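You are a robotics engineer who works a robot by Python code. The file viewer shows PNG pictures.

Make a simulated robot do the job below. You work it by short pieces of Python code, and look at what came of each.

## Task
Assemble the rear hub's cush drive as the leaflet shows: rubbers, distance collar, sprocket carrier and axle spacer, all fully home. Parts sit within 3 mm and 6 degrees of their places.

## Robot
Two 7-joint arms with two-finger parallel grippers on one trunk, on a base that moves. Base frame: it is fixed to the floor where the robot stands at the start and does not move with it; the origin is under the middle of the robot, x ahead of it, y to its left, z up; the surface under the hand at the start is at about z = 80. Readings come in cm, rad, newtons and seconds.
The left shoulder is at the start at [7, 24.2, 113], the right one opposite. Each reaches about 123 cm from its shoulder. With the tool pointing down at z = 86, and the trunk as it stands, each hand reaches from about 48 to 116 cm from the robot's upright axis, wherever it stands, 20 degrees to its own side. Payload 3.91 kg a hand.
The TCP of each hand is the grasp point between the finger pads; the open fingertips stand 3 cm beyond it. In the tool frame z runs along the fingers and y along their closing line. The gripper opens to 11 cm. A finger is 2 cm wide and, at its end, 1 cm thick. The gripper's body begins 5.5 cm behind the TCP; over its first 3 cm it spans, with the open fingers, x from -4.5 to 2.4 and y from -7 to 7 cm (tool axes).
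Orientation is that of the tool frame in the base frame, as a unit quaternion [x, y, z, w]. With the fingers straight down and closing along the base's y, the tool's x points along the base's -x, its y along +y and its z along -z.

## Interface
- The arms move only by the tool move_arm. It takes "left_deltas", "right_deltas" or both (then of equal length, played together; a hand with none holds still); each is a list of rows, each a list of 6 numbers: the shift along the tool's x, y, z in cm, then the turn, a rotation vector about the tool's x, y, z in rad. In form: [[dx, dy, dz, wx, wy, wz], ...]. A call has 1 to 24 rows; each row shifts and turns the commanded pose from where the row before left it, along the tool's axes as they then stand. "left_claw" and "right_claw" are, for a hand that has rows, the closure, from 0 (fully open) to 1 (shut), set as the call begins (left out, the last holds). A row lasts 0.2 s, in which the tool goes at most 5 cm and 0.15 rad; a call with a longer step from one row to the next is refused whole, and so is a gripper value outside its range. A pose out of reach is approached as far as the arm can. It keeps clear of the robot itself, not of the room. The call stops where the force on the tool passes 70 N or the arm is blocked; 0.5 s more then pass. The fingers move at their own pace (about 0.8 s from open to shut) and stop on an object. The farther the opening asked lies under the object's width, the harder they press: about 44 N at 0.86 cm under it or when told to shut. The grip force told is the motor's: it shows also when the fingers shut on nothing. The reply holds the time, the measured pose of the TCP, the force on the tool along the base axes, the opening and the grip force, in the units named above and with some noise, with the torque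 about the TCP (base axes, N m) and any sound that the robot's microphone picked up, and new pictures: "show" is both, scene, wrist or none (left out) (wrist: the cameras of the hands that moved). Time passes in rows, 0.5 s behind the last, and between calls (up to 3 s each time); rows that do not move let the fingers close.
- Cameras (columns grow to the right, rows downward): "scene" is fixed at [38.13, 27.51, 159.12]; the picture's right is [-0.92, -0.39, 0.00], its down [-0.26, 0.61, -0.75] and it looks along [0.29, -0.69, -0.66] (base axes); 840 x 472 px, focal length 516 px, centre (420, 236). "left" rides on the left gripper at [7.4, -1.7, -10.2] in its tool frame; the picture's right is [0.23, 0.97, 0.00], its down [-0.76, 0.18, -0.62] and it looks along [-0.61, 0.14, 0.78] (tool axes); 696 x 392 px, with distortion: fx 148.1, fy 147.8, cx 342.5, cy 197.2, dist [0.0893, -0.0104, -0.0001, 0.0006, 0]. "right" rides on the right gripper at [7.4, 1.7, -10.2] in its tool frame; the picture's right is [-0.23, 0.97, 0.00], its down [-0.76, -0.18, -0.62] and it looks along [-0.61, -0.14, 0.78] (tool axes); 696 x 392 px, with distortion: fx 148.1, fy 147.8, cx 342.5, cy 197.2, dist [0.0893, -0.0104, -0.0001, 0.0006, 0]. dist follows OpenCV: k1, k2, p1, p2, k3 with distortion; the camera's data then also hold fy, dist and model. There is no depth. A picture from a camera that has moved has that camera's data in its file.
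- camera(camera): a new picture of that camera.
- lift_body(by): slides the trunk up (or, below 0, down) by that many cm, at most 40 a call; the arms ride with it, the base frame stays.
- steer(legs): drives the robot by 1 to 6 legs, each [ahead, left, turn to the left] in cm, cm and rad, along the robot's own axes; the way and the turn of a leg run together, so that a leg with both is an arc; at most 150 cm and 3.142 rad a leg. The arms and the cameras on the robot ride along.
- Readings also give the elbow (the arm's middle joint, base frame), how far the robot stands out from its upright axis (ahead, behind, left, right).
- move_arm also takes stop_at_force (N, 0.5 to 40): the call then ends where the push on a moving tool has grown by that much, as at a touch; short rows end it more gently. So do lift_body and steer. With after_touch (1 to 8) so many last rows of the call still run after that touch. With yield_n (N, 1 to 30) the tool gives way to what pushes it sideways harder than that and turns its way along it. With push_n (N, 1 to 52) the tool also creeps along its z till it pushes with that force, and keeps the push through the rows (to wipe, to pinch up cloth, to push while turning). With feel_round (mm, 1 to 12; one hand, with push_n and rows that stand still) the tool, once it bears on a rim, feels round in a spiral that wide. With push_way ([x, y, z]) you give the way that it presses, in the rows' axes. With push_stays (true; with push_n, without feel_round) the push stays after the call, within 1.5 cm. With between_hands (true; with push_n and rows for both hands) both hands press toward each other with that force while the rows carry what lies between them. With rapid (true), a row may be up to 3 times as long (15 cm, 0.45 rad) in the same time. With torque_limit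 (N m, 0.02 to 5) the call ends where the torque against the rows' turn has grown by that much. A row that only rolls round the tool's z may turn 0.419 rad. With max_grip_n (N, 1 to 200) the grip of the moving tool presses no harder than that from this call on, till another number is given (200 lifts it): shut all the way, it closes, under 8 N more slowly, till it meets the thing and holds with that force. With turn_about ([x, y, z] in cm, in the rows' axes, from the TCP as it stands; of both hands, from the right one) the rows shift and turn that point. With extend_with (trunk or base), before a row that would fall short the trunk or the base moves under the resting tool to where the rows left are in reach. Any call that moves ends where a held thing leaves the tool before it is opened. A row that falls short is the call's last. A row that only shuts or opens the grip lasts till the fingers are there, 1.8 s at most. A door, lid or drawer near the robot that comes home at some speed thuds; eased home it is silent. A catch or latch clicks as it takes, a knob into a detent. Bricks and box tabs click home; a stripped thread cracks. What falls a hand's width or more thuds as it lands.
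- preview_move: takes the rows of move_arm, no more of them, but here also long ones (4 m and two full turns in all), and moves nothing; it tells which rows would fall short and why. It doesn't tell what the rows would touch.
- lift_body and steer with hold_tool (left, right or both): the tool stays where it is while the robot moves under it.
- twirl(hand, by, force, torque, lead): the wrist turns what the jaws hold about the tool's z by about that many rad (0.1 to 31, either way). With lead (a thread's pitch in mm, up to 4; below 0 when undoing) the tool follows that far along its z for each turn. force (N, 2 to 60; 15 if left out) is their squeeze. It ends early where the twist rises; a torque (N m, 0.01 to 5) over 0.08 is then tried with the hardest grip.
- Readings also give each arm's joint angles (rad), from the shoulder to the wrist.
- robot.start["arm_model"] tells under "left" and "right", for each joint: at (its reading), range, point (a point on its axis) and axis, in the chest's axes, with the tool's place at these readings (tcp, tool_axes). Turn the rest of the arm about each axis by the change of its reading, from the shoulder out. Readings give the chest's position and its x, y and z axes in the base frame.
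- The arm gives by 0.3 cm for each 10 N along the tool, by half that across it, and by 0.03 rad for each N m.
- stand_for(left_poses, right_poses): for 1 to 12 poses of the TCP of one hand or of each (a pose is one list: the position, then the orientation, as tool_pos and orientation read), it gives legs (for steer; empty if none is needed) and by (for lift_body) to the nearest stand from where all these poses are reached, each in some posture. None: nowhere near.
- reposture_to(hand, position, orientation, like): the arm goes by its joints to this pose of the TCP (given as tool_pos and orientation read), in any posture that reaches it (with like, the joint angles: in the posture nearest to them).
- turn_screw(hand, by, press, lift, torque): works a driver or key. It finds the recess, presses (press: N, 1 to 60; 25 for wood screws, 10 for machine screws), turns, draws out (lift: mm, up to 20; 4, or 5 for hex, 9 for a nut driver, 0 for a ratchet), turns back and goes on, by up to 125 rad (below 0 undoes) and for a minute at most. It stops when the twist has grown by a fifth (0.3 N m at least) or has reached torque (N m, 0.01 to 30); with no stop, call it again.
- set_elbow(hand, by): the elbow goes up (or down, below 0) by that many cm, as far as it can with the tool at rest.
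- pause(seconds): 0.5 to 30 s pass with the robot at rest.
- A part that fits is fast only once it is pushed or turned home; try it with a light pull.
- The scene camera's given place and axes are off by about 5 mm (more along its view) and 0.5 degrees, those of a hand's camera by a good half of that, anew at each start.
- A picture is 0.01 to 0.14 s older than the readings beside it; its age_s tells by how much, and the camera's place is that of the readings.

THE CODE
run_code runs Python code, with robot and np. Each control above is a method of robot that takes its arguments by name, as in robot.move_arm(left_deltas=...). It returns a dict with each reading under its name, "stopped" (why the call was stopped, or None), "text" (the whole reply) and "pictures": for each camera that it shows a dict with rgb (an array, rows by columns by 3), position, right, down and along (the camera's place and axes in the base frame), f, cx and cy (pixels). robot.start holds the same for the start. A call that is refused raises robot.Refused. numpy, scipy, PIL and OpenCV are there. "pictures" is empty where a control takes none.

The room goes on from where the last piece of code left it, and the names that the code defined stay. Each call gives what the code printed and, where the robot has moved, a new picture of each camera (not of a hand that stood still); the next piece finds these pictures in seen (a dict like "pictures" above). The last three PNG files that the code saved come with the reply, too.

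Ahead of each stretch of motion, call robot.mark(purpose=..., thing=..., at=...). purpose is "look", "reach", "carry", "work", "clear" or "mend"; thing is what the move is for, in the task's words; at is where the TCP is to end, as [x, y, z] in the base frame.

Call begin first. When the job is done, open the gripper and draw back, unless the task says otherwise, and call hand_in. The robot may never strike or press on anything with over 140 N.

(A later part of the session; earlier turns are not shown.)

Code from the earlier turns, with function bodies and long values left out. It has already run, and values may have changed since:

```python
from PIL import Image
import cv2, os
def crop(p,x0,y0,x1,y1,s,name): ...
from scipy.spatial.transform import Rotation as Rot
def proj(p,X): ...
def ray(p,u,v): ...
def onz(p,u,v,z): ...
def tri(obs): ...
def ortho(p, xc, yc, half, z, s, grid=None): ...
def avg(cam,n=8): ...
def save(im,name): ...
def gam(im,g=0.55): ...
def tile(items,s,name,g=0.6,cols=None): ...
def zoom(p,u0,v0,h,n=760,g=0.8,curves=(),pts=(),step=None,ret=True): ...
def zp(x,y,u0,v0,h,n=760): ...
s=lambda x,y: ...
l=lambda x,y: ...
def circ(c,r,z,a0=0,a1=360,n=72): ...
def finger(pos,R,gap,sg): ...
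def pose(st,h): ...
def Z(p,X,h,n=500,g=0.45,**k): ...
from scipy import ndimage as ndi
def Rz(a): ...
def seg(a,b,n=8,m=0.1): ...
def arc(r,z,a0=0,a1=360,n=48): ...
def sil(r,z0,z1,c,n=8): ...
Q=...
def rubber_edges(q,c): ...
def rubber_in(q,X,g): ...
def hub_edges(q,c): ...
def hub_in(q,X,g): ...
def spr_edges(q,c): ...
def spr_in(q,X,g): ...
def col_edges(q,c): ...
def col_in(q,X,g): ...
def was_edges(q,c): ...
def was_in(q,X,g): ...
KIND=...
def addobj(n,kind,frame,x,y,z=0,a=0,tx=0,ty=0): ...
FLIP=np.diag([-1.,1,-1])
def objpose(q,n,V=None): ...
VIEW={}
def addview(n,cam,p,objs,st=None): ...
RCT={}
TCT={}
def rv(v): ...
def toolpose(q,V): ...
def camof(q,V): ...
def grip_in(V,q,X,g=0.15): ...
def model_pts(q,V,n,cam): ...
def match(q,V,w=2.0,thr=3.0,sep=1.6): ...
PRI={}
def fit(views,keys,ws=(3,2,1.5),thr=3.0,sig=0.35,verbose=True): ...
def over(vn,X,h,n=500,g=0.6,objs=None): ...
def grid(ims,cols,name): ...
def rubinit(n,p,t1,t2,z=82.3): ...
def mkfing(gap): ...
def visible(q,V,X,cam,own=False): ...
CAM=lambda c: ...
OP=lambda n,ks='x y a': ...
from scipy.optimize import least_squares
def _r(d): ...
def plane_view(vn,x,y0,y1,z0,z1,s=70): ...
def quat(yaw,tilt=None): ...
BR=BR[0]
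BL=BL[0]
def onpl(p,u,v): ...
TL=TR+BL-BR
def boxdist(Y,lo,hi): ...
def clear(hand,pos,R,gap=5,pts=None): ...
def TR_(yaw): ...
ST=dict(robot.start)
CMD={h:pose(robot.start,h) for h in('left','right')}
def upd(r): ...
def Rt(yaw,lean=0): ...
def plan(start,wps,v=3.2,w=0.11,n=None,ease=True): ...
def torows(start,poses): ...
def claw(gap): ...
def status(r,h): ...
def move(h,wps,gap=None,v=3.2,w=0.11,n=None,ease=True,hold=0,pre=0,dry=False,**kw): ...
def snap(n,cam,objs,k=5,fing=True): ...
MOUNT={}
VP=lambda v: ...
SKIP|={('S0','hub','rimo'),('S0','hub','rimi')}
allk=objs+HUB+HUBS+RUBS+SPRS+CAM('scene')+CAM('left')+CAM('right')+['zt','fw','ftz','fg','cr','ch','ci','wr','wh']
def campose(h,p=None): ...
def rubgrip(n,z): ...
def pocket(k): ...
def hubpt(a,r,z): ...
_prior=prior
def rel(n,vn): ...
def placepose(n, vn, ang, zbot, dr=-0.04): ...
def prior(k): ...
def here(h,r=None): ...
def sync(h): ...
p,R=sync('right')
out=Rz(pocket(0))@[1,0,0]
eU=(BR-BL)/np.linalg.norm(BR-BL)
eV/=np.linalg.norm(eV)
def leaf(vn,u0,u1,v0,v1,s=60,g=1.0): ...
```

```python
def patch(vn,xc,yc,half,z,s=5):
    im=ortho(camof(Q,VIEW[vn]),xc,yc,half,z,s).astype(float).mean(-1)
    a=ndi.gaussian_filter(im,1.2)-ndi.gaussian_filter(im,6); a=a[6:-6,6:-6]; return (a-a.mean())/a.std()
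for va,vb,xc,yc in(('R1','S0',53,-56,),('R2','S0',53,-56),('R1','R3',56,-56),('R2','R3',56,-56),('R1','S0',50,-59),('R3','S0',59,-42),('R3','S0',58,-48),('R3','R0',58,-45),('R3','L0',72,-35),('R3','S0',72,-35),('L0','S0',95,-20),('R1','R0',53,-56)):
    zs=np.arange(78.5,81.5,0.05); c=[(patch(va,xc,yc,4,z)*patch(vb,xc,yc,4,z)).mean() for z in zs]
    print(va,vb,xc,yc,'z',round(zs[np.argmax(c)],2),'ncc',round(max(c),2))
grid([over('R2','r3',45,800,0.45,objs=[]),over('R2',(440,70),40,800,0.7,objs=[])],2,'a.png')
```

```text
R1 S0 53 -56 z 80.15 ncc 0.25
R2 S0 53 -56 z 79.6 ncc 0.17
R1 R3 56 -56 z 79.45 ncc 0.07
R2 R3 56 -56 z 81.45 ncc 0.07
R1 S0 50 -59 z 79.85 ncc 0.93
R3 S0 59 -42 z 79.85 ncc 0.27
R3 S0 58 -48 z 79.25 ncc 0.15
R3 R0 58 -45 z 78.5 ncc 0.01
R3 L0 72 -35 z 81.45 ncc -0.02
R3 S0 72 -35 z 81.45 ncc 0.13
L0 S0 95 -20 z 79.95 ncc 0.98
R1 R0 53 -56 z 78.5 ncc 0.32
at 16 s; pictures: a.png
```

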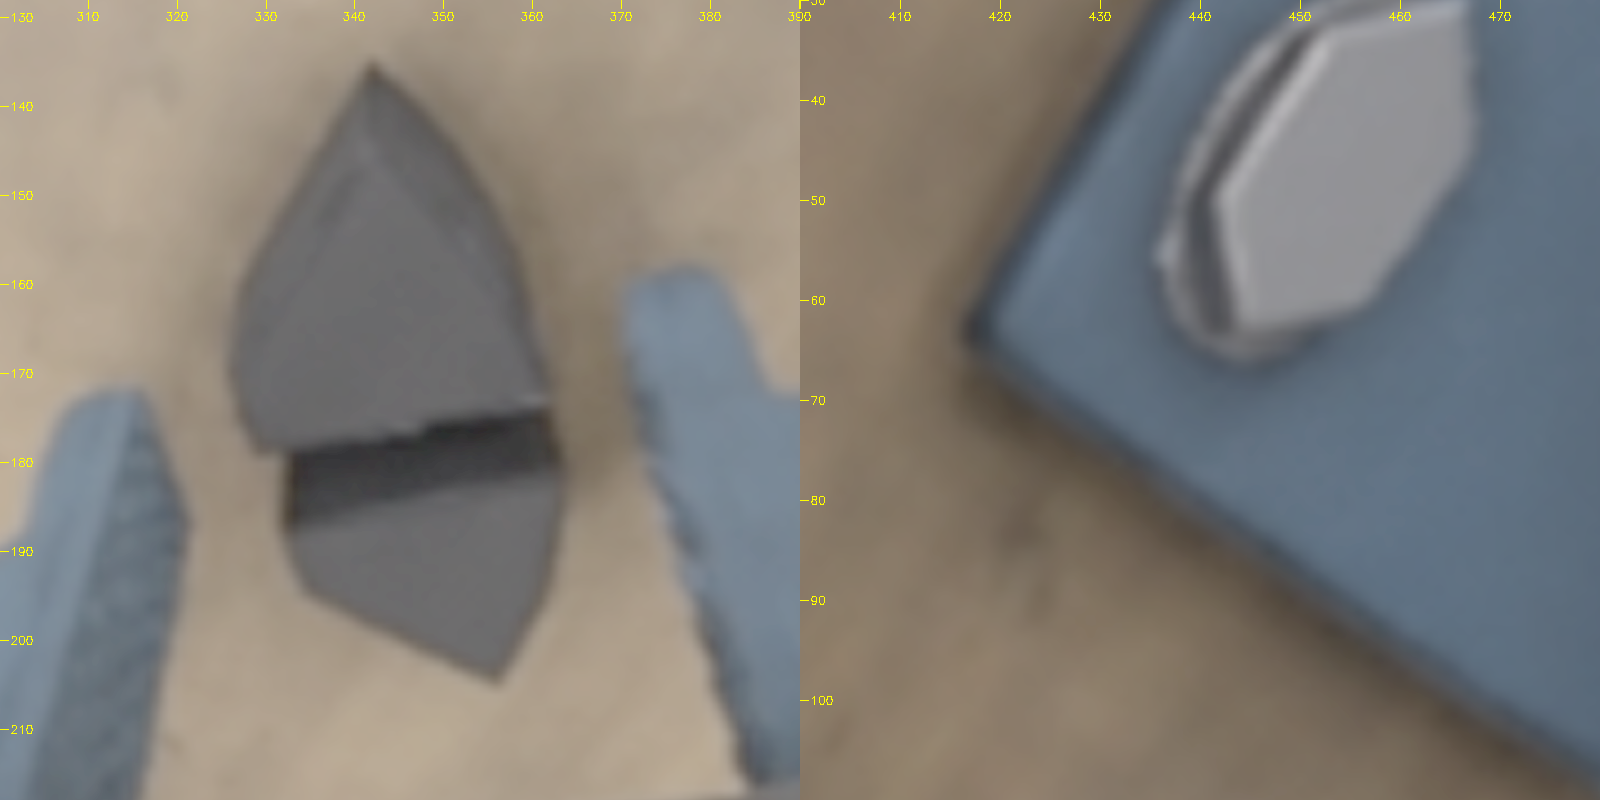

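```python
def lcam(x,X):
    el,az,D,s,u0,v0,asp=x[:7]; el,az=np.radians([el,az])
    d=np.array([np.cos(el)*np.cos(az),np.cos(el)*np.sin(az),np.sin(el)]); rt=np.array([-np.sin(az),np.cos(az),0]); up=np.cross(d,rt)
    z=D-X@d; return np.stack([u0+s*D*(X@rt)/z, v0-asp*s*D*(X@up)/z],-1)
def corner(x,k,sg,io,sr):
    H,ri,ro,e,s=x[7:12]; r=ri if io=='i' else ro
    a=np.degrees(np.arcsin(s/r)) if sr=='s' else 45-np.degrees(np.arcsin(e/r))
    return Rz(90*k+sg*a)@[r,0,H]
pts=[((0,-1,'i','s'),(577,545)),((0,-1,'o','s'),(455,715)),((0,-1,'o','r'),(257,590)),((0,-1,'i','r'),(505,525)),
((0,1,'i','s'),(655,570)),((0,1,'i','r'),(722,595)),((0,1,'o','r'),(815,750)),((0,1,'o','s'),(525,752)),
((1,-1,'i','r'),(815,570)),((1,-1,'i','s'),(850,525)),((1,-1,'o','s'),(1112,608)),((1,-1,'o','r'),(890,745)),
((1,1,'i','s'),(880,490)),((1,1,'i','r'),(915,430)),((1,1,'o','r'),(1165,365)),((1,1,'o','s'),(1150,555)),((2,-1,'i','r'),(890,365)),((2,-1,'o','r'),(1130,305)),((2,-1,'i','s'),(815,345))]
rings=[(1.46,[(566,505),(824,505),(600,560),(790,560),(695,592),(770,436),(610,443)]),(0.9,[(617,510),(771,510),(694,555)]),(6.1,[(222,657),(300,733),(420,803),(965,803),(1100,718),(1182,622)])]
def _r(x):
    o=[]
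    for c,uv in pts: o+=list(lcam(x,corner(x,*c))-uv)
    for r_,L in rings:
        c=lcam(x,arc(r_,0,n=3000))
        for uv in L: o.append(np.linalg.norm(c-uv,axis=1).min())
    return o+[(x[6]-1)*100]
f=least_squares(_r,[43,20,60,88,695,505,1,1.1,2.3,5.5,.5,.45],diff_step=1e-3); print(f.x,np.std(f.fun))
im=np.array(Image.fromarray(leaf('R3',19,33,12,22,100)))
for c,uv in pts: cv2.circle(im,tuple(int(a) for a in lcam(f.x,corner(f.x,*c))),3,(255,0,0),-1)
for r_,L in rings:
    for a in lcam(f.x,arc(r_,0,n=60)): cv2.circle(im,tuple(int(b) for b in a),2,(0,255,0),-1)
save(im,'a.png')
addview('S2','scene',avg('scene'),['hub','pA']); Q.update({'pA.x':68.05,'pA.y':-49.8,'pA.a':-17.8})
ims=[]
for z in(87.45,87.85):
    Q['pA.z']=z; ims.append(over('S2',(415,218),18,700,0.5,objs=['pA']))
grid(ims,2,'b.png')
```

```text
[    41.69     25.33 721342.79     85.68    694.65    504.84      1.        0.91      2.44      5.63      0.52      0.49] 6.954255751526865
at 16 s; pictures: a.png, b.png
```

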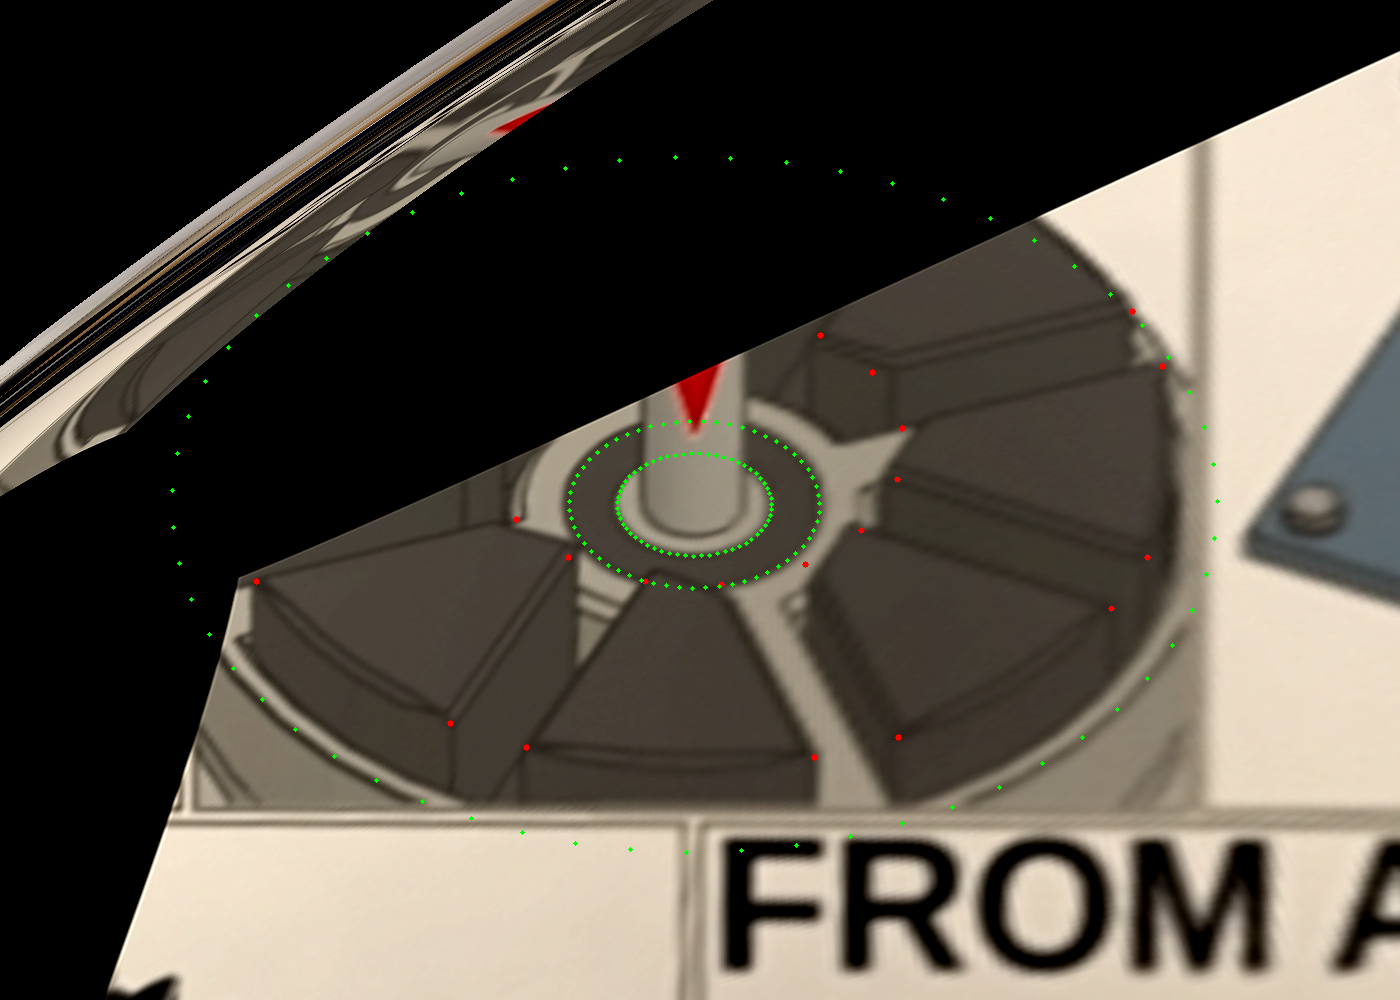

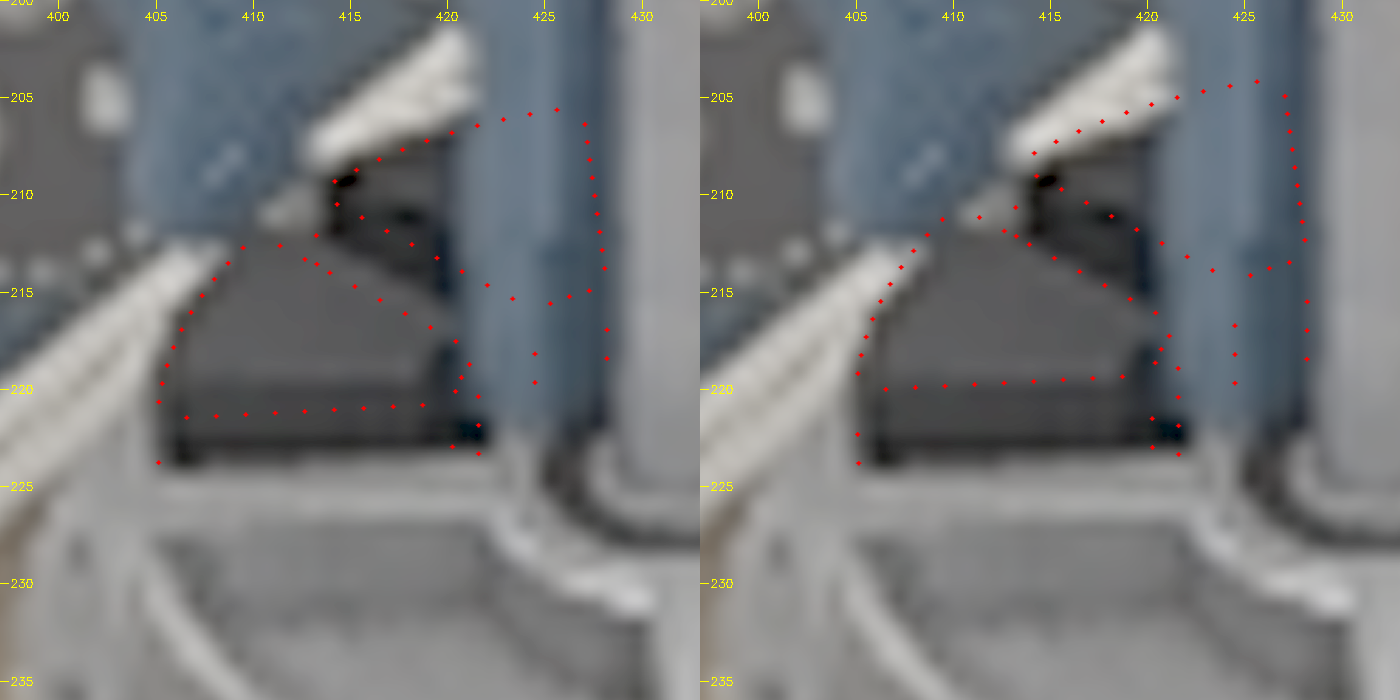

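```python
Q['pA.z']=87.7
def leangrip(n,yaw,lean,depth=0.62):
    R=Rt(yaw,lean); tip=rubgrip(n,Q['rh']-depth/2); return tip+R[:,2]*(depth/2/np.cos(np.radians(lean))-3),R
for lean in(0,10,15,20):
    g,R=leangrip('r4',Q['r4.a']+90,lean); print(lean,g,clear('right',g,R),clear('right',g-5*R[:,2],R),clear('right',g+[0,0,5],R))
g4,R4=leangrip('r4',Q['r4.a']+90,16)
p,R=sync('right'); out=Rz(pocket(0))@[1,0,0]
pre=g4-4.5*R4[:,2]
wps=[(p+[0,0,1.6]+out*0.05,R),(p+[0,0,4]+out*0.8+[0,-1,0],R),(np.array([71.5,-62,97.5]),Rt(-92,6)),(np.array([75,-74,95]),Rt(-70,14)),(pre,R4)]
move('right',wps,v=2.8,dry=True)
print([min(clear('right',*a).values()) for a in plan(CMD['right'],wps,2.8)])
```

```text
0 [ 78.78 -75.39  84.77] {'fing': np.float64(2.8), 'body': np.float64(0.0), 'up': np.float64(0.0), 'cam': np.float64(2.8)} {'fing': np.float64(2.7), 'body': np.float64(0.0), 'up': np.float64(0.9), 'cam': np.float64(5.3)} {'fing': np.float64(2.7), 'body': np.float64(0.0), 'up': np.float64(0.9), 'cam': np.float64(5.3)}
10 [ 79.03 -75.78  84.73] {'fing': np.float64(4.0), 'body': np.float64(1.6), 'up': np.float64(0.0), 'cam': np.float64(2.2)} {'fing': np.float64(4.0), 'body': np.float64(1.2), 'up': np.float64(1.1), 'cam': np.float64(4.2)} {'fing': np.float64(3.3), 'body': np.float64(0.4), 'up': np.float64(1.0), 'cam': np.float64(4.5)}
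15 [ 79.15 -75.97  84.67] {'fing': np.float64(4.7), 'body': np.float64(2.5), 'up': np.float64(0.9), 'cam': np.float64(2.3)} {'fing': np.float64(4.7), 'body': np.float64(2.3), 'up': np.float64(1.3), 'cam': np.float64(4.0)} {'fing': np.float64(3.5), 'body': np.float64(1.1), 'up': np.float64(1.1), 'cam': np.float64(4.2)}
20 [ 79.27 -76.16  84.59] {'fing': np.float64(5.3), 'body': np.float64(3.5), 'up': np.float64(2.0), 'cam': np.float64(2.4)} {'fing': np.float64(5.3), 'body': np.float64(3.4), 'up': np.float64(2.3), 'cam': np.float64(4.1)} {'fing': np.float64(3.6), 'body': np.float64(1.7), 'up': np.float64(1.2), 'cam': np.float64(4.1)}
15 rows; max 3.0151668056209635 0.08647169934515395 leaflet 1.3
every row is in reach
[np.float64(8.2), np.float64(8.9), np.float64(9.0), np.float64(8.9), np.float64(8.7), np.float64(8.4), np.float64(7.6), np.float64(6.4), np.float64(5.1), np.float64(4.5), np.float64(3.9), np.float64(3.3), np.float64(2.0), np.float64(1.5), np.float64(1.3)]
at 16 s; pictures: scene
```

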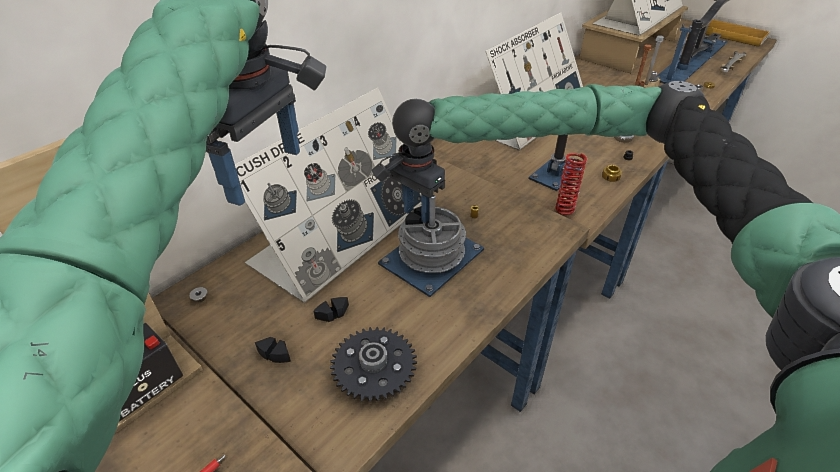

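```python
def boxc(lo,hi,pos,R):
    cs=[]
    for a in range(3):
        b,c=[i for i in range(3) if i!=a]
        for u in(lo[b],hi[b]):
            for v in(lo[c],hi[c]):
                e=np.zeros((2,3)); e[:,a]=lo[a],hi[a]; e[:,b]=u; e[:,c]=v; cs.append(e@R.T+pos)
    return cs
def hb(hand,pos,R):
    cy=1.7 if hand=='right' else -1.7
    return [(c,(255,0,0)) for c in boxc([-4.5,-7.2,-8.5],[2.6,7.2,-5],pos,R)]+[(c,(0,0,255)) for c in boxc([-5.5,-7.5,-17],[4,7.5,-8.5],pos,R)]+[(c,(0,160,0)) for c in boxc([5,cy-2.8,-15],[11.5,cy+2.8,-8.5],pos,R)]
cS=camof(Q,VIEW['S0']); c2=camof(Q,VIEW['S2'])
grid([zoom(c2,412,160,65,700,0.6,curves=hb('right',*CMD['right'])),zoom(cS,520,40,65,700,0.6,curves=hb('right',*pose(robot.start,'right'))),zoom(cS,265,90,85,700,0.6,curves=hb('left',*pose(robot.start,'left')))],3,'a.png')
```

```text
at 16 s; pictures: none, as the robot has not moved
```

View /workdir/runs/start0/a.png

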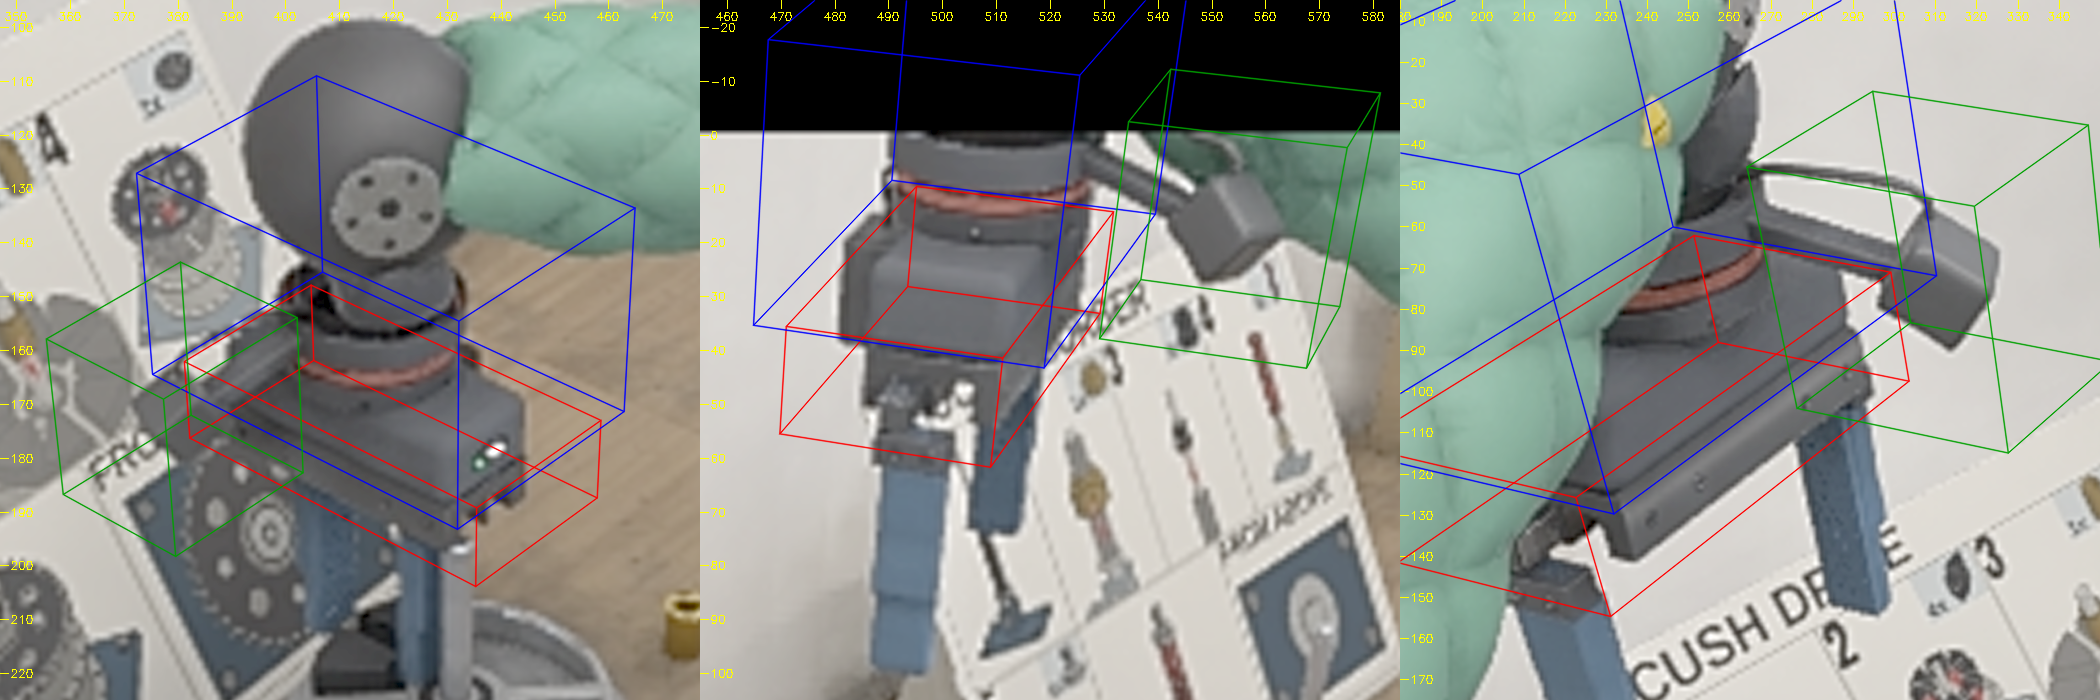

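```python
g4,R4=leangrip('r4',Q['r4.a']+90,12,0.68)
p,R=sync('right'); out=Rz(pocket(0))@[1,0,0]
pre=g4-3.6*R4[:,2]
wps=[(p+[0,0,1.8]+out*0.03,R),(p+[0,0,3.6]+out*0.6+[0,-0.8,0],R),(np.array([71.5,-62,97.0]),Rt(-92,5)),(np.array([75.5,-74.5,94]),Rt(-68,11)),(pre,R4)]
robot.mark(purpose='reach',thing='cush rubber',at=[float(a) for a in g4])
poses=plan(CMD['right'],wps,2.8); print(np.array([a for a,_ in poses[:5]])-p)
poses=plan(CMD['right'],wps[:1],1.0,n=2,ease=False)+plan(wps[0],wps[1:],2.8)
def run(h,poses,gap=None,hold=0,**kw):
    rows=torows(CMD[h],poses)+[[0.]*6]*hold; a={h+'_deltas':rows}
    if gap is not None: a[h+'_claw']=claw(gap)
    r=upd(robot.move_arm(**a,**kw)); CMD[h]=poses[-1]; status(r,h)
    if r['stopped']: CMD[h]=pose(r,h)
    return r
r=move('right',wps,v=2.6)
snap('R8','right',['hub','r4','col'])
fit(['R8'],VP('R8'),ws=(4,3))
print(np.array([Q[k] for k in VP('R8')]))
S3=avg('scene'); addview('S3','scene',S3,['hub','pA'])
fit(['S3'],OP('pA','x y z a'),ws=(2,1.5))
grid([over('R8','r4',50,800,0.5),over('S3',(425,218),30,800,0.5,objs=['pA'])],2,'a.png')
```

```text
[[ 0.   -0.    0.7 ]
 [ 0.23 -0.24  2.69]
 [ 0.51 -1.96  3.83]
 [ 0.17 -4.47  4.16]
 [-0.25 -7.41  4.35]]
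right t 19.6 pos [ 79.38 -76.54  88.15] err [-0.09 -0.05 -0.02] rot [-0.11  0.01 -0.28] F [-0.6, 0.1, -1.1] T [-0.01, -0.02, 0.02] gap 3.81 grip 0.3 stopped None
   q [1.447, 1.182, -1.471, 1.131, 1.7, -1.646, 0.965] elbow [30.92, -73.02, 109.68] chest [1.07, -0.62, 112.37] []
mount [  7.5    1.73 -10.34] rot [-0.12 -0.02 -0.19]

{'R8': (108, 0.11)}
[ 0.01 -0.12 -0.18  0.02  0.04  0.03]
pA.x=67.87(0.15)  pA.y=-49.52(0.33)  pA.z=87.92(0.30)  pA.a=-18.66(0.53)
{'S3': (295, 0.1)}
at 20 s; pictures: scene, right, a.png
```

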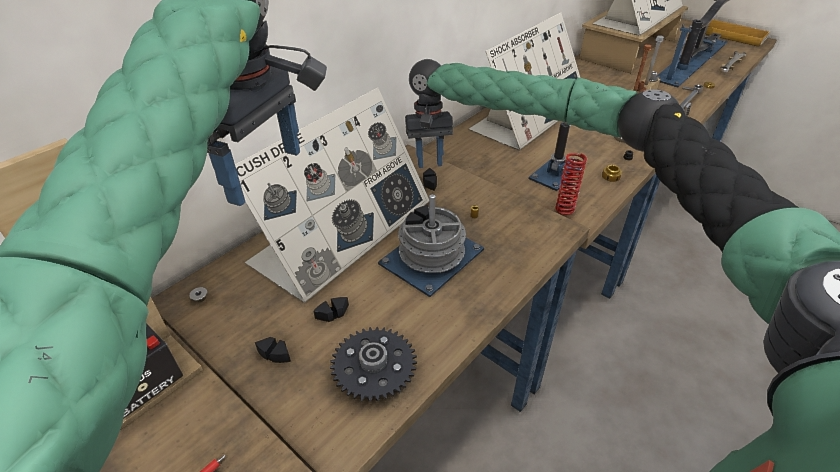

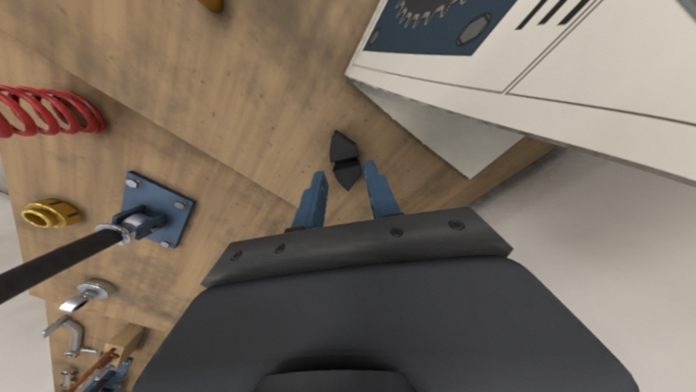

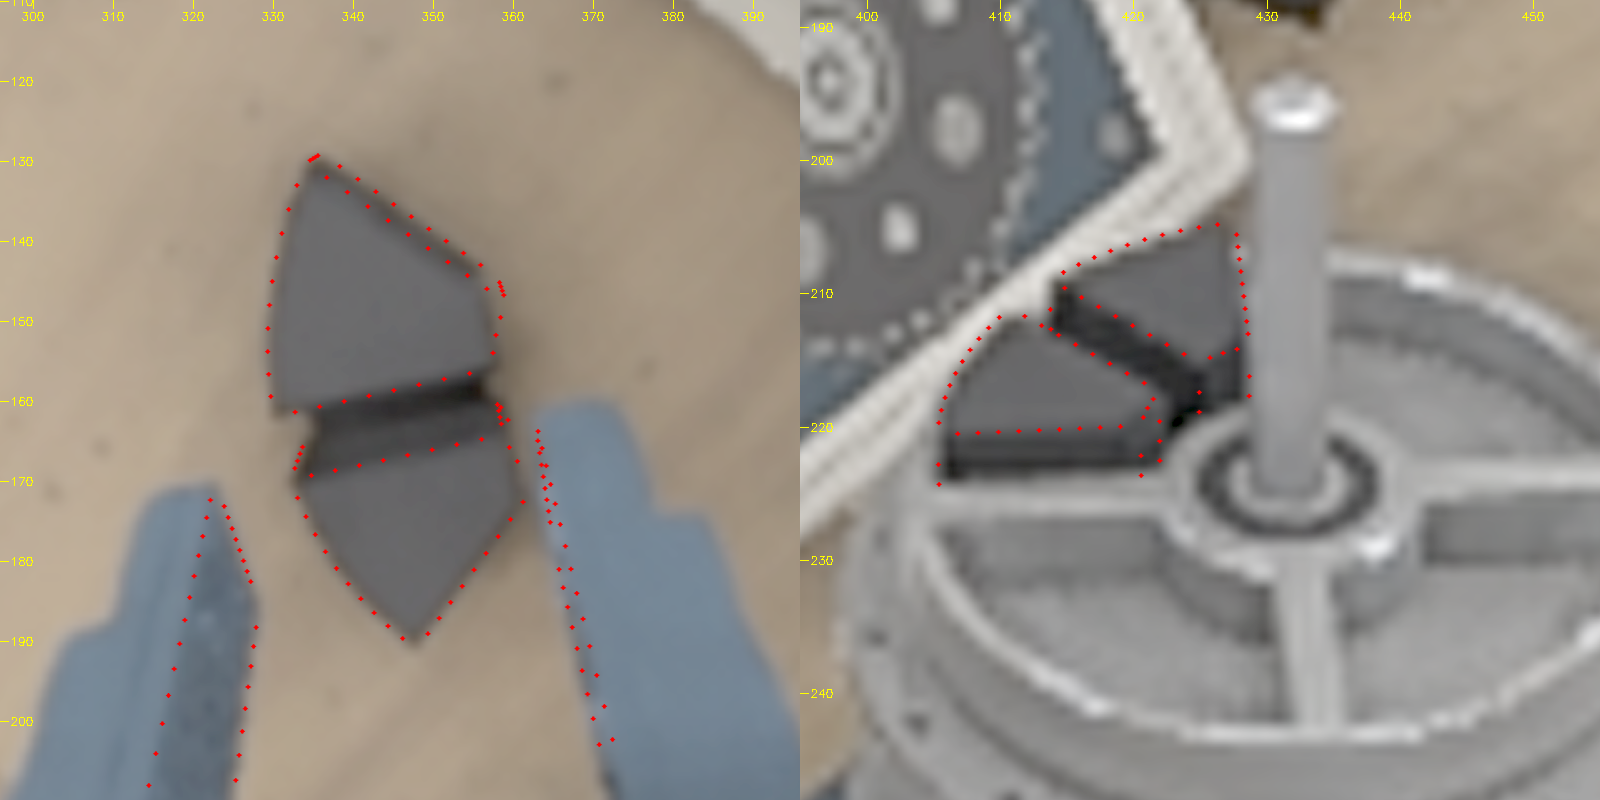

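```python
M=np.array([np.r_[a,b] for a,b in [(TCT['right'],np.zeros(3))]+MOUNT['right']]); print(M.mean(0),M.std(0))
names=['R0','R1','R2','R3','R4','R5','R6','R7','R8']
READ={}
for n,m in zip(names,M):
    p=VIEW[n]['p']; Rc=np.stack([p['right'],p['down'],p['along']],1)
    tR=Rc@(rv(m[3:])@RCT['right']).T; READ[n]=(p['position']-tR@m[:3],tR)
READ['L0']=pose(robot.start,'left')
old={h:(TCT[h].copy(),RCT[h].copy()) for h in TCT}
TCT['right']=np.array([7.38,1.72,-10.26]); RCT['right']=rv(M.mean(0)[3:])@RCT['right']
TCT['left']=np.array([7.38,-1.72,-10.26]); RCT['left']=np.diag([1,-1,1])@RCT['right']@np.diag([-1,1,1])
print(RCT['left']-old['left'][1])
for h in TCT:
    for k in range(3): Q[h+str(k)]+=old[h][0][k]-TCT[h][k]
def rebase(n):
    V=VIEW[n]; a=campose(V['cam'],V['p']); b=READ[n]
    V['tp']=(a[0]+b[0])/2; V['tR']=Rot.from_matrix([a[1],b[1]]).mean().as_matrix()
for n in READ: rebase(n)
def prior(k):
    if '.v' in k: return (0,0.06 if int(k[-1])<3 else 0.08)
    return _prior(k)
def snap(n,cam,objs,k=5,fing=True):
    p=avg(cam,k); objs=list(objs)
    if cam!='scene' and fing:
        KIND['f'+n]=mkfing(ST[cam+'_finger_gap']); addobj('f'+n,'f'+n,'tool',0,0); objs.append('f'+n); SKIP.add((n,'f'+n,'near'))
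    V=addview(n,cam,p,objs,ST)
    if cam!='scene': READ[n]=pose(ST,cam); rebase(n)
    return V
VS=['S0','L0','R0','R1','R2','R3','R4','R5','R8']
for v in VS[1:]:
    for k in VP(v): Q[k]=0.
fit(VS[1:],sum([VP(v) for v in VS[1:]],[]),ws=(3,),verbose=False)
fit(VS,allk+sum([VP(v) for v in VS[1:]],[])+OP('h3','x y z a'),ws=(2,1.5,1.5))
for v in VS[1:]: print(v,np.array([Q[k] for k in VP(v)]),toolpose(Q,VIEW[v])[0])
```

```text
[  7.34   1.74 -10.31  -0.05  -0.    -0.1 ] [0.11 0.07 0.06 0.1  0.07 0.12]
[[ 0.  0. -0.]
 [-0.  0.  0.]
 [-0. -0. -0.]]
r1.x=85.25(0.04)  r1.y=-18.54(0.06)  r1.a=92.54(0.29)  r2.x=77.07(0.05)  r2.y=-24.85(0.05)  r2.a=-38.19(0.28)  r3.x=50.64(0.05)  r3.y=-66.61(0.04)  r3.a=20.78(0.17)  r4.x=82.05(0.06)  r4.y=-73.52(0.05)  r4.a=-147.75(0.23)  spr.x=66.51(0.04)  spr.y=-18.59(0.03)  spr.a=1.84(0.12)  col.x=63.82(0.03)  col.y=-67.08(0.03)  was.x=107.21(0.06)  was.y=-20.30(0.06)  hx=68.02(0.02)  hy=-49.81(0.02)  ha=-18.21(0.06)  hz=89.28(0.07)  hf=87.52(0.07)  hRo=6.10(0.01)  hRi=5.74(0.01)  hb=2.10(0.01)  hr=0.38(0.00)  ar=0.55(0.01)  hd0=0.91(0.01)  hd1=1.45(0.01)  pa=7.50(0.01)  pb=9.46(0.01)  pz=80.64(0.07)  ri=2.38(0.05)  ro=5.53(0.04)  re=0.48(0.03)  rs=0.49(0.01)  rh=2.46(0.02)  sb=2.36(0.01)  sd0=1.16(0.01)  sd1=1.85(0.01)  sh=0.59(0.01)  sH=5.09(0.02)  sP=2.56(0.02)  shr=0.67(0.01)  shR=4.59(0.01)  scene0=-0.27(0.09)  scene1=-0.24(0.03)  scene2=0.09(0.10)  scene3=0.19(0.03)  scene4=-0.32(0.04)  scene5=-0.33(0.05)  left0=0.42(0.03)  left1=0.04(0.03)  left2=-0.26(0.07)  left3=0.18(0.09)  left4=0.09(0.10)  left5=0.04(0.08)  right0=0.13(0.02)  right1=-0.19(0.01)  right2=0.08(0.07)  right3=0.15(0.04)  right4=-0.19(0.05)  right5=-0.04(0.06)  zt=80.02(0.07)  fw=0.95(0.01)  ftz=2.99(0.07)  fg=0.08(0.01)  cr=0.93(0.01)  ch=2.45(0.03)  ci=0.57(0.02)  wr=1.68(0.03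)  wh=1.54(0.05)  h3.x=-0.03(0.03)  h3.y=-3.84(0.05)  h3.z=-4.69(0.07)  h3.a=90.46(0.17)
{'S0': (837, 0.12), 'L0': (430, 0.12), 'R0': (655, 0.19), 'R1': (197, 0.14), 'R2': (149, 0.19), 'R3': (278, 0.23), 'R4': (275, 0.29), 'R5': (275, 0.31), 'R8': (107, 0.18)}
L0 [ 0.05  0.01 -0.03 -0.05  0.01  0.02] [ 77.72 -15.56 124.21]
R0 [-0.03  0.01  0.04 -0.05  0.06  0.05] [ 60.04 -65.41 117.91]
R1 [ 0.01 -0.03  0.02 -0.07  0.03 -0.02] [ 54.18 -65.1   91.  ]
R2 [ 0.02  0.07 -0.09 -0.03 -0.05  0.02] [ 54.05 -65.05  84.7 ]
R3 [ 0.02  0.02 -0.   -0.   -0.04 -0.05] [ 71.99 -51.12  95.01]
R4 [-0.02  0.    0.02  0.05 -0.07  0.01] [ 71.65 -51.11  94.32]
R5 [-0.02  0.05 -0.01 -0.02 -0.05 -0.03] [ 71.72 -51.16  92.54]
R8 [-0.05 -0.01 -0.08 -0.01  0.03  0.04] [ 79.32 -76.51  88.12]
at 20 s; pictures: none, as the robot has not moved
```

```python
def syncv(h,vn): CMD[h]=toolpose(Q,VIEW[vn]); return CMD[h]
g4,R4=leangrip('r4',Q['r4.a']+90,12,0.68)
syncv('right','R8'); print(g4)
r=move('right',[(g4,R4)],gap=5.0,v=1.5)
p,R=sync('right'); print('off',R.T@(g4-p))
r=move('right',[(g4,R4)],gap=0,n=1,ease=False,hold=3,max_grip_n=22)
gp=here('right'); print(gp[0])
t,Rr=objpose(Q,'r4'); F=gp[1]@FLIP
def hold(n,kind,h,t,Rr,gp):
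    F=gp[1]@FLIP; tt=F.T@(t-gp[0]); Rl=F.T@Rr
    a=np.degrees(np.arctan2(Rl[1,0],Rl[0,0]))
    f=least_squares(lambda x:(rv([x[0],x[1],0])@Rz(x[2])-Rl).ravel(),[0,0,a]).x
    addobj(n,kind,'tool',*tt,f[2],f[0],f[1]); print(n,tt,f)
hold('h4','rub','right',t,Rr,gp)
def toolfor(n,t,Rw):
    # tool pose that puts held part n at pose t,Rw
    tt=np.array([Q[n+'.'+k] for k in 'xyz']); Rl=rv([Q[n+'.tx'],Q[n+'.ty'],0])@Rz(Q[n+'.a'])
    F=Rw@Rl.T; return t-F@tt, F@FLIP
if 2.9<r['right_finger_gap']<3.6:
    aC=pocket(2); sync('right'); p0=CMD['right'][0]
    hp,hR=toolfor('h4',hubpt(aC,0.1,Q['hz']+0.7),Rz(aC)); print(hp)
    robot.mark(purpose='carry',thing='cush rubber',at=[float(a) for a in hp-[0,0,2.1]])
    outC=Rz(aC)@[1,0,0]
    wps=[(p0-3.5*R4[:,2],R4),(np.array([75.5,-74.5,93.5]),Rt(-66,12)),(np.array([65,-62,96.5]),Rt(-92,12)),(hp+outC*2.2+[0,-2.5,1.3],Rt(-106,12)),(hp,hR)]
    print([min(clear('right',*a).values()) for a in plan(CMD['right'],wps,2.8)])
    r=move('right',wps,v=2.7)
    snap('R9','right',['hub','h4','pA'])
    grid([over('R9',(360,150),85,900,0.6)],1,'a.png')
```

```text
[ 79.1  -76.04  84.74]
right t 21.1 pos [ 79.12 -75.89  84.75] err [0.02 0.15 0.01] rot [ 0.2  -0.08  0.43] F [0.0, -0.1, 0.1] T [0.04, -0.03, -0.02] gap 4.99 grip 0.1 stopped None
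   q [1.4, 1.182, -1.468, 1.138, 1.703, -1.604, 0.951] elbow [30.57, -73.16, 108.73] chest [1.1, -0.61, 112.37] []
off [-0.1  -0.11  0.04]
right t 22.1 pos [ 79.18 -76.18  84.75] err [ 0.08 -0.14  0.01] rot [ 0.01 -0.08 -0.08] F [1.0, -0.6, 0.7] T [0.01, -0.01, 0.0] gap 3.34 grip 13.7 stopped None
   q [1.398, 1.18, -1.466, 1.134, 1.7, -1.602, 0.956] elbow [30.76, -72.79, 108.65] chest [1.09, -0.61, 112.37] []
[ 79.2  -76.22  84.82]
h4 [ 0.25  3.85 -4.85] [ -0.03 -11.96 -89.9 ]
[ 64.03 -49.29  94.78]
[np.float64(0.6), np.float64(0.7), np.float64(1.5), np.float64(2.3), np.float64(3.5), np.float64(4.6), np.float64(6.0), np.float64(7.9), np.float64(10.0), np.float64(11.9), np.float64(13.5), np.float64(14.9), np.float64(16.3), np.float64(17.5), np.float64(18.0), np.float64(16.7), np.float64(16.1)]
right t 26.1 pos [ 64.13 -49.19  94.78] err [0.1 0.1 0. ] rot [ 0.04 -0.03  0.06] F [0.3, 0.3, 0.2] T [0.04, 0.02, -0.02] gap 3.32 grip 21.6 stopped None
   q [1.412, 1.424, -1.374, 2.023, 1.688, -1.447, 2.478] elbow [18.43, -77.13, 111.76] chest [1.13, -0.48, 112.97] []
at 26 s; pictures: scene, right, a.png
```

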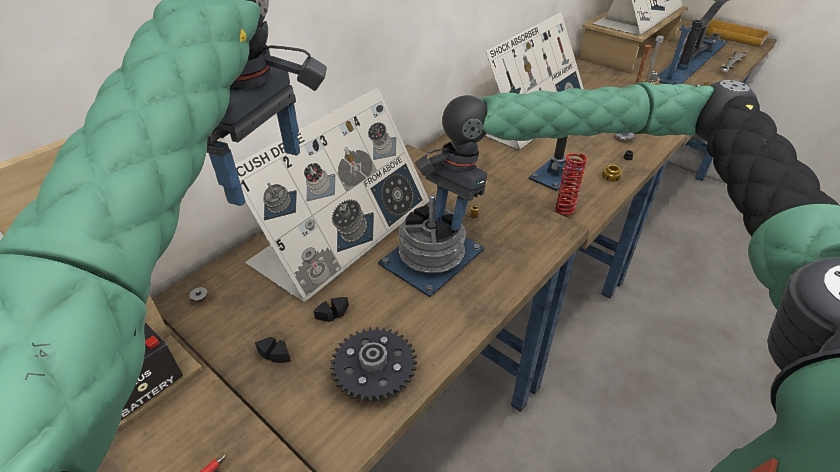

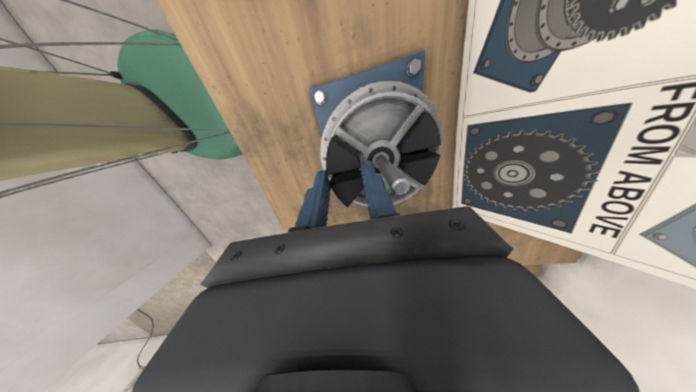

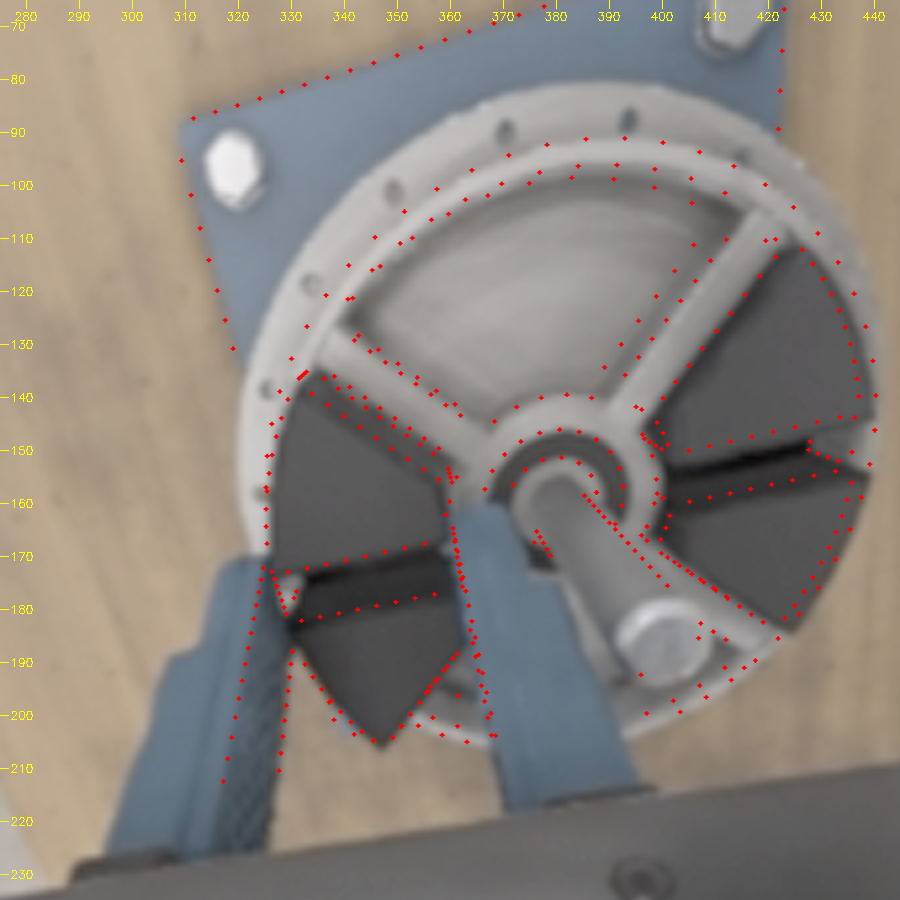

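```python
PRI.update({'h4.z':(Q['h4.z'],0.06),'h4.tx':(0,0.5),'h4.ty':(-12,1.0)})
Q.update({'pA.x':68.05,'pA.y':-49.8,'pA.z':87.8})
fit(['R9','S3'],VP('R9')+OP('h4','x y z a tx ty')+OP('pA','x y z a'),ws=(3,2,1.5,1.5))
print(np.array([Q[k] for k in VP('R9')]), rel('h4','R9'))
def placepose(n,vn,ang,zbot,dr=0.0):
    V=VIEW[vn]; t,R=objpose(Q,n,V); tp,tR=toolpose(Q,V)
    a=np.degrees(np.arctan2(R[1,0],R[0,0])); da=(ang-a+180)%360-180
    c=t+R@[4,0,0]; c2=hubpt(ang,4+dr,zbot); D=Rz(da)
    print('shift',c2-c,'turn',round(da,2))
    return c2+D@(tp-c), D@tR
p2,R2_=placepose('h4','R9',pocket(2),87.3)
grid([over('R9',(375,155),70,900,0.6),over('R9',(375,155),70,900,0.6,objs=[])],2,'a.png')
```

```text
h4.x=0.21(0.03)  h4.y=3.91(0.01)  h4.z=-4.71(0.04)  h4.a=-90.13(0.24)  h4.tx=0.33(0.38)  h4.ty=-10.93(0.50)  pA.x=67.96(0.01)  pA.y=-49.74(0.02)  pA.z=87.91(0.03)  pA.a=-18.60(0.20)
{'R9': (350, 0.2), 'S3': (286, 0.1)}
[-0.06  0.06 -0.1  -0.07  0.   -0.06] (array([ 68.  , -49.63,  90.05]), np.float64(161.55745237954437), array([-0.01, -0.01,  1.  ]))
shift [ 0.02 -0.19 -2.73] turn 0.23
at 26 s; pictures: a.png
```

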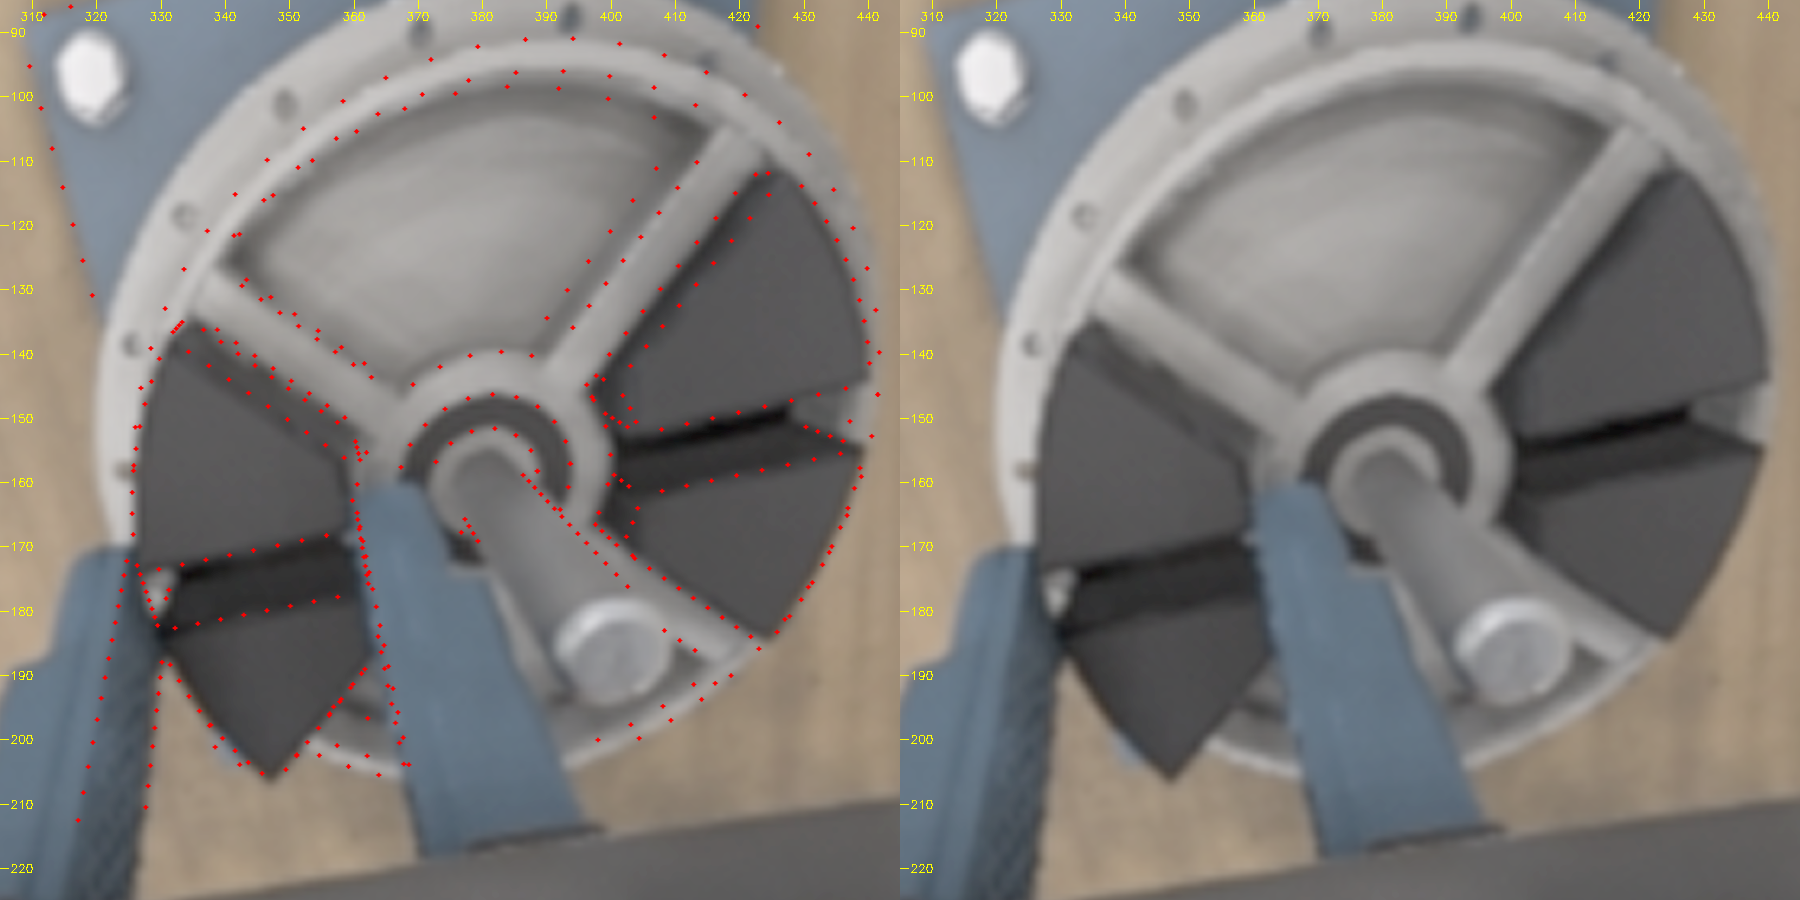

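```python
def insert(h,vn,p2,R2,zrim,f=12):
    p,R=syncv(h,vn); top=np.array([p2[0],p2[1],zrim])
    poses=[(top,R2),(top,R2)]+[(top+(p2-top)*k,R2) for k in np.linspace(0,1,8)[1:]]
    return run(h,poses,stop_at_force=f)
r=insert('right','R9',p2,R2_,p2[2]+(Q['hz']+0.4-87.3))
snap('R10','right',['hub','h4','pA'])
fit(['R10'],VP('R10'),ws=(3,2,1.5))
print(np.array([Q[k] for k in VP('R10')]), toolpose(Q,VIEW['R10'])[0], rel('h4','R10'))
grid([over('R10',(375,165),75,900,0.6)],1,'a.png')
```

```text
right t 28.6 pos [ 64.15 -49.44  92.54] err [ 0.08 -0.11  0.57] rot [ 0.17 -0.02 -0.03] F [0.9, 2.2, 2.5] T [0.07, -0.02, 0.05] gap 3.32 grip 20.8 stopped stopped in row 9 (right hand): the force on the tool changed by as much as was asked; the commanded pose now lies on the row's line, as far along as the tool got
   q [1.379, 1.428, -1.381, 2.018, 1.669, -1.41, 2.464] elbow [18.37, -77.38, 111.55] chest [1.1, -0.43, 112.96] []

{'R10': (331, 0.21)}
[-0.04  0.04 -0.04 -0.07  0.03 -0.07] [ 64.08 -49.36  92.55] (array([ 68.03, -49.85,  87.9 ]), np.float64(161.63615227521962), array([-0.01, -0.02,  1.  ]))
at 29 s; pictures: scene, right, a.png
```

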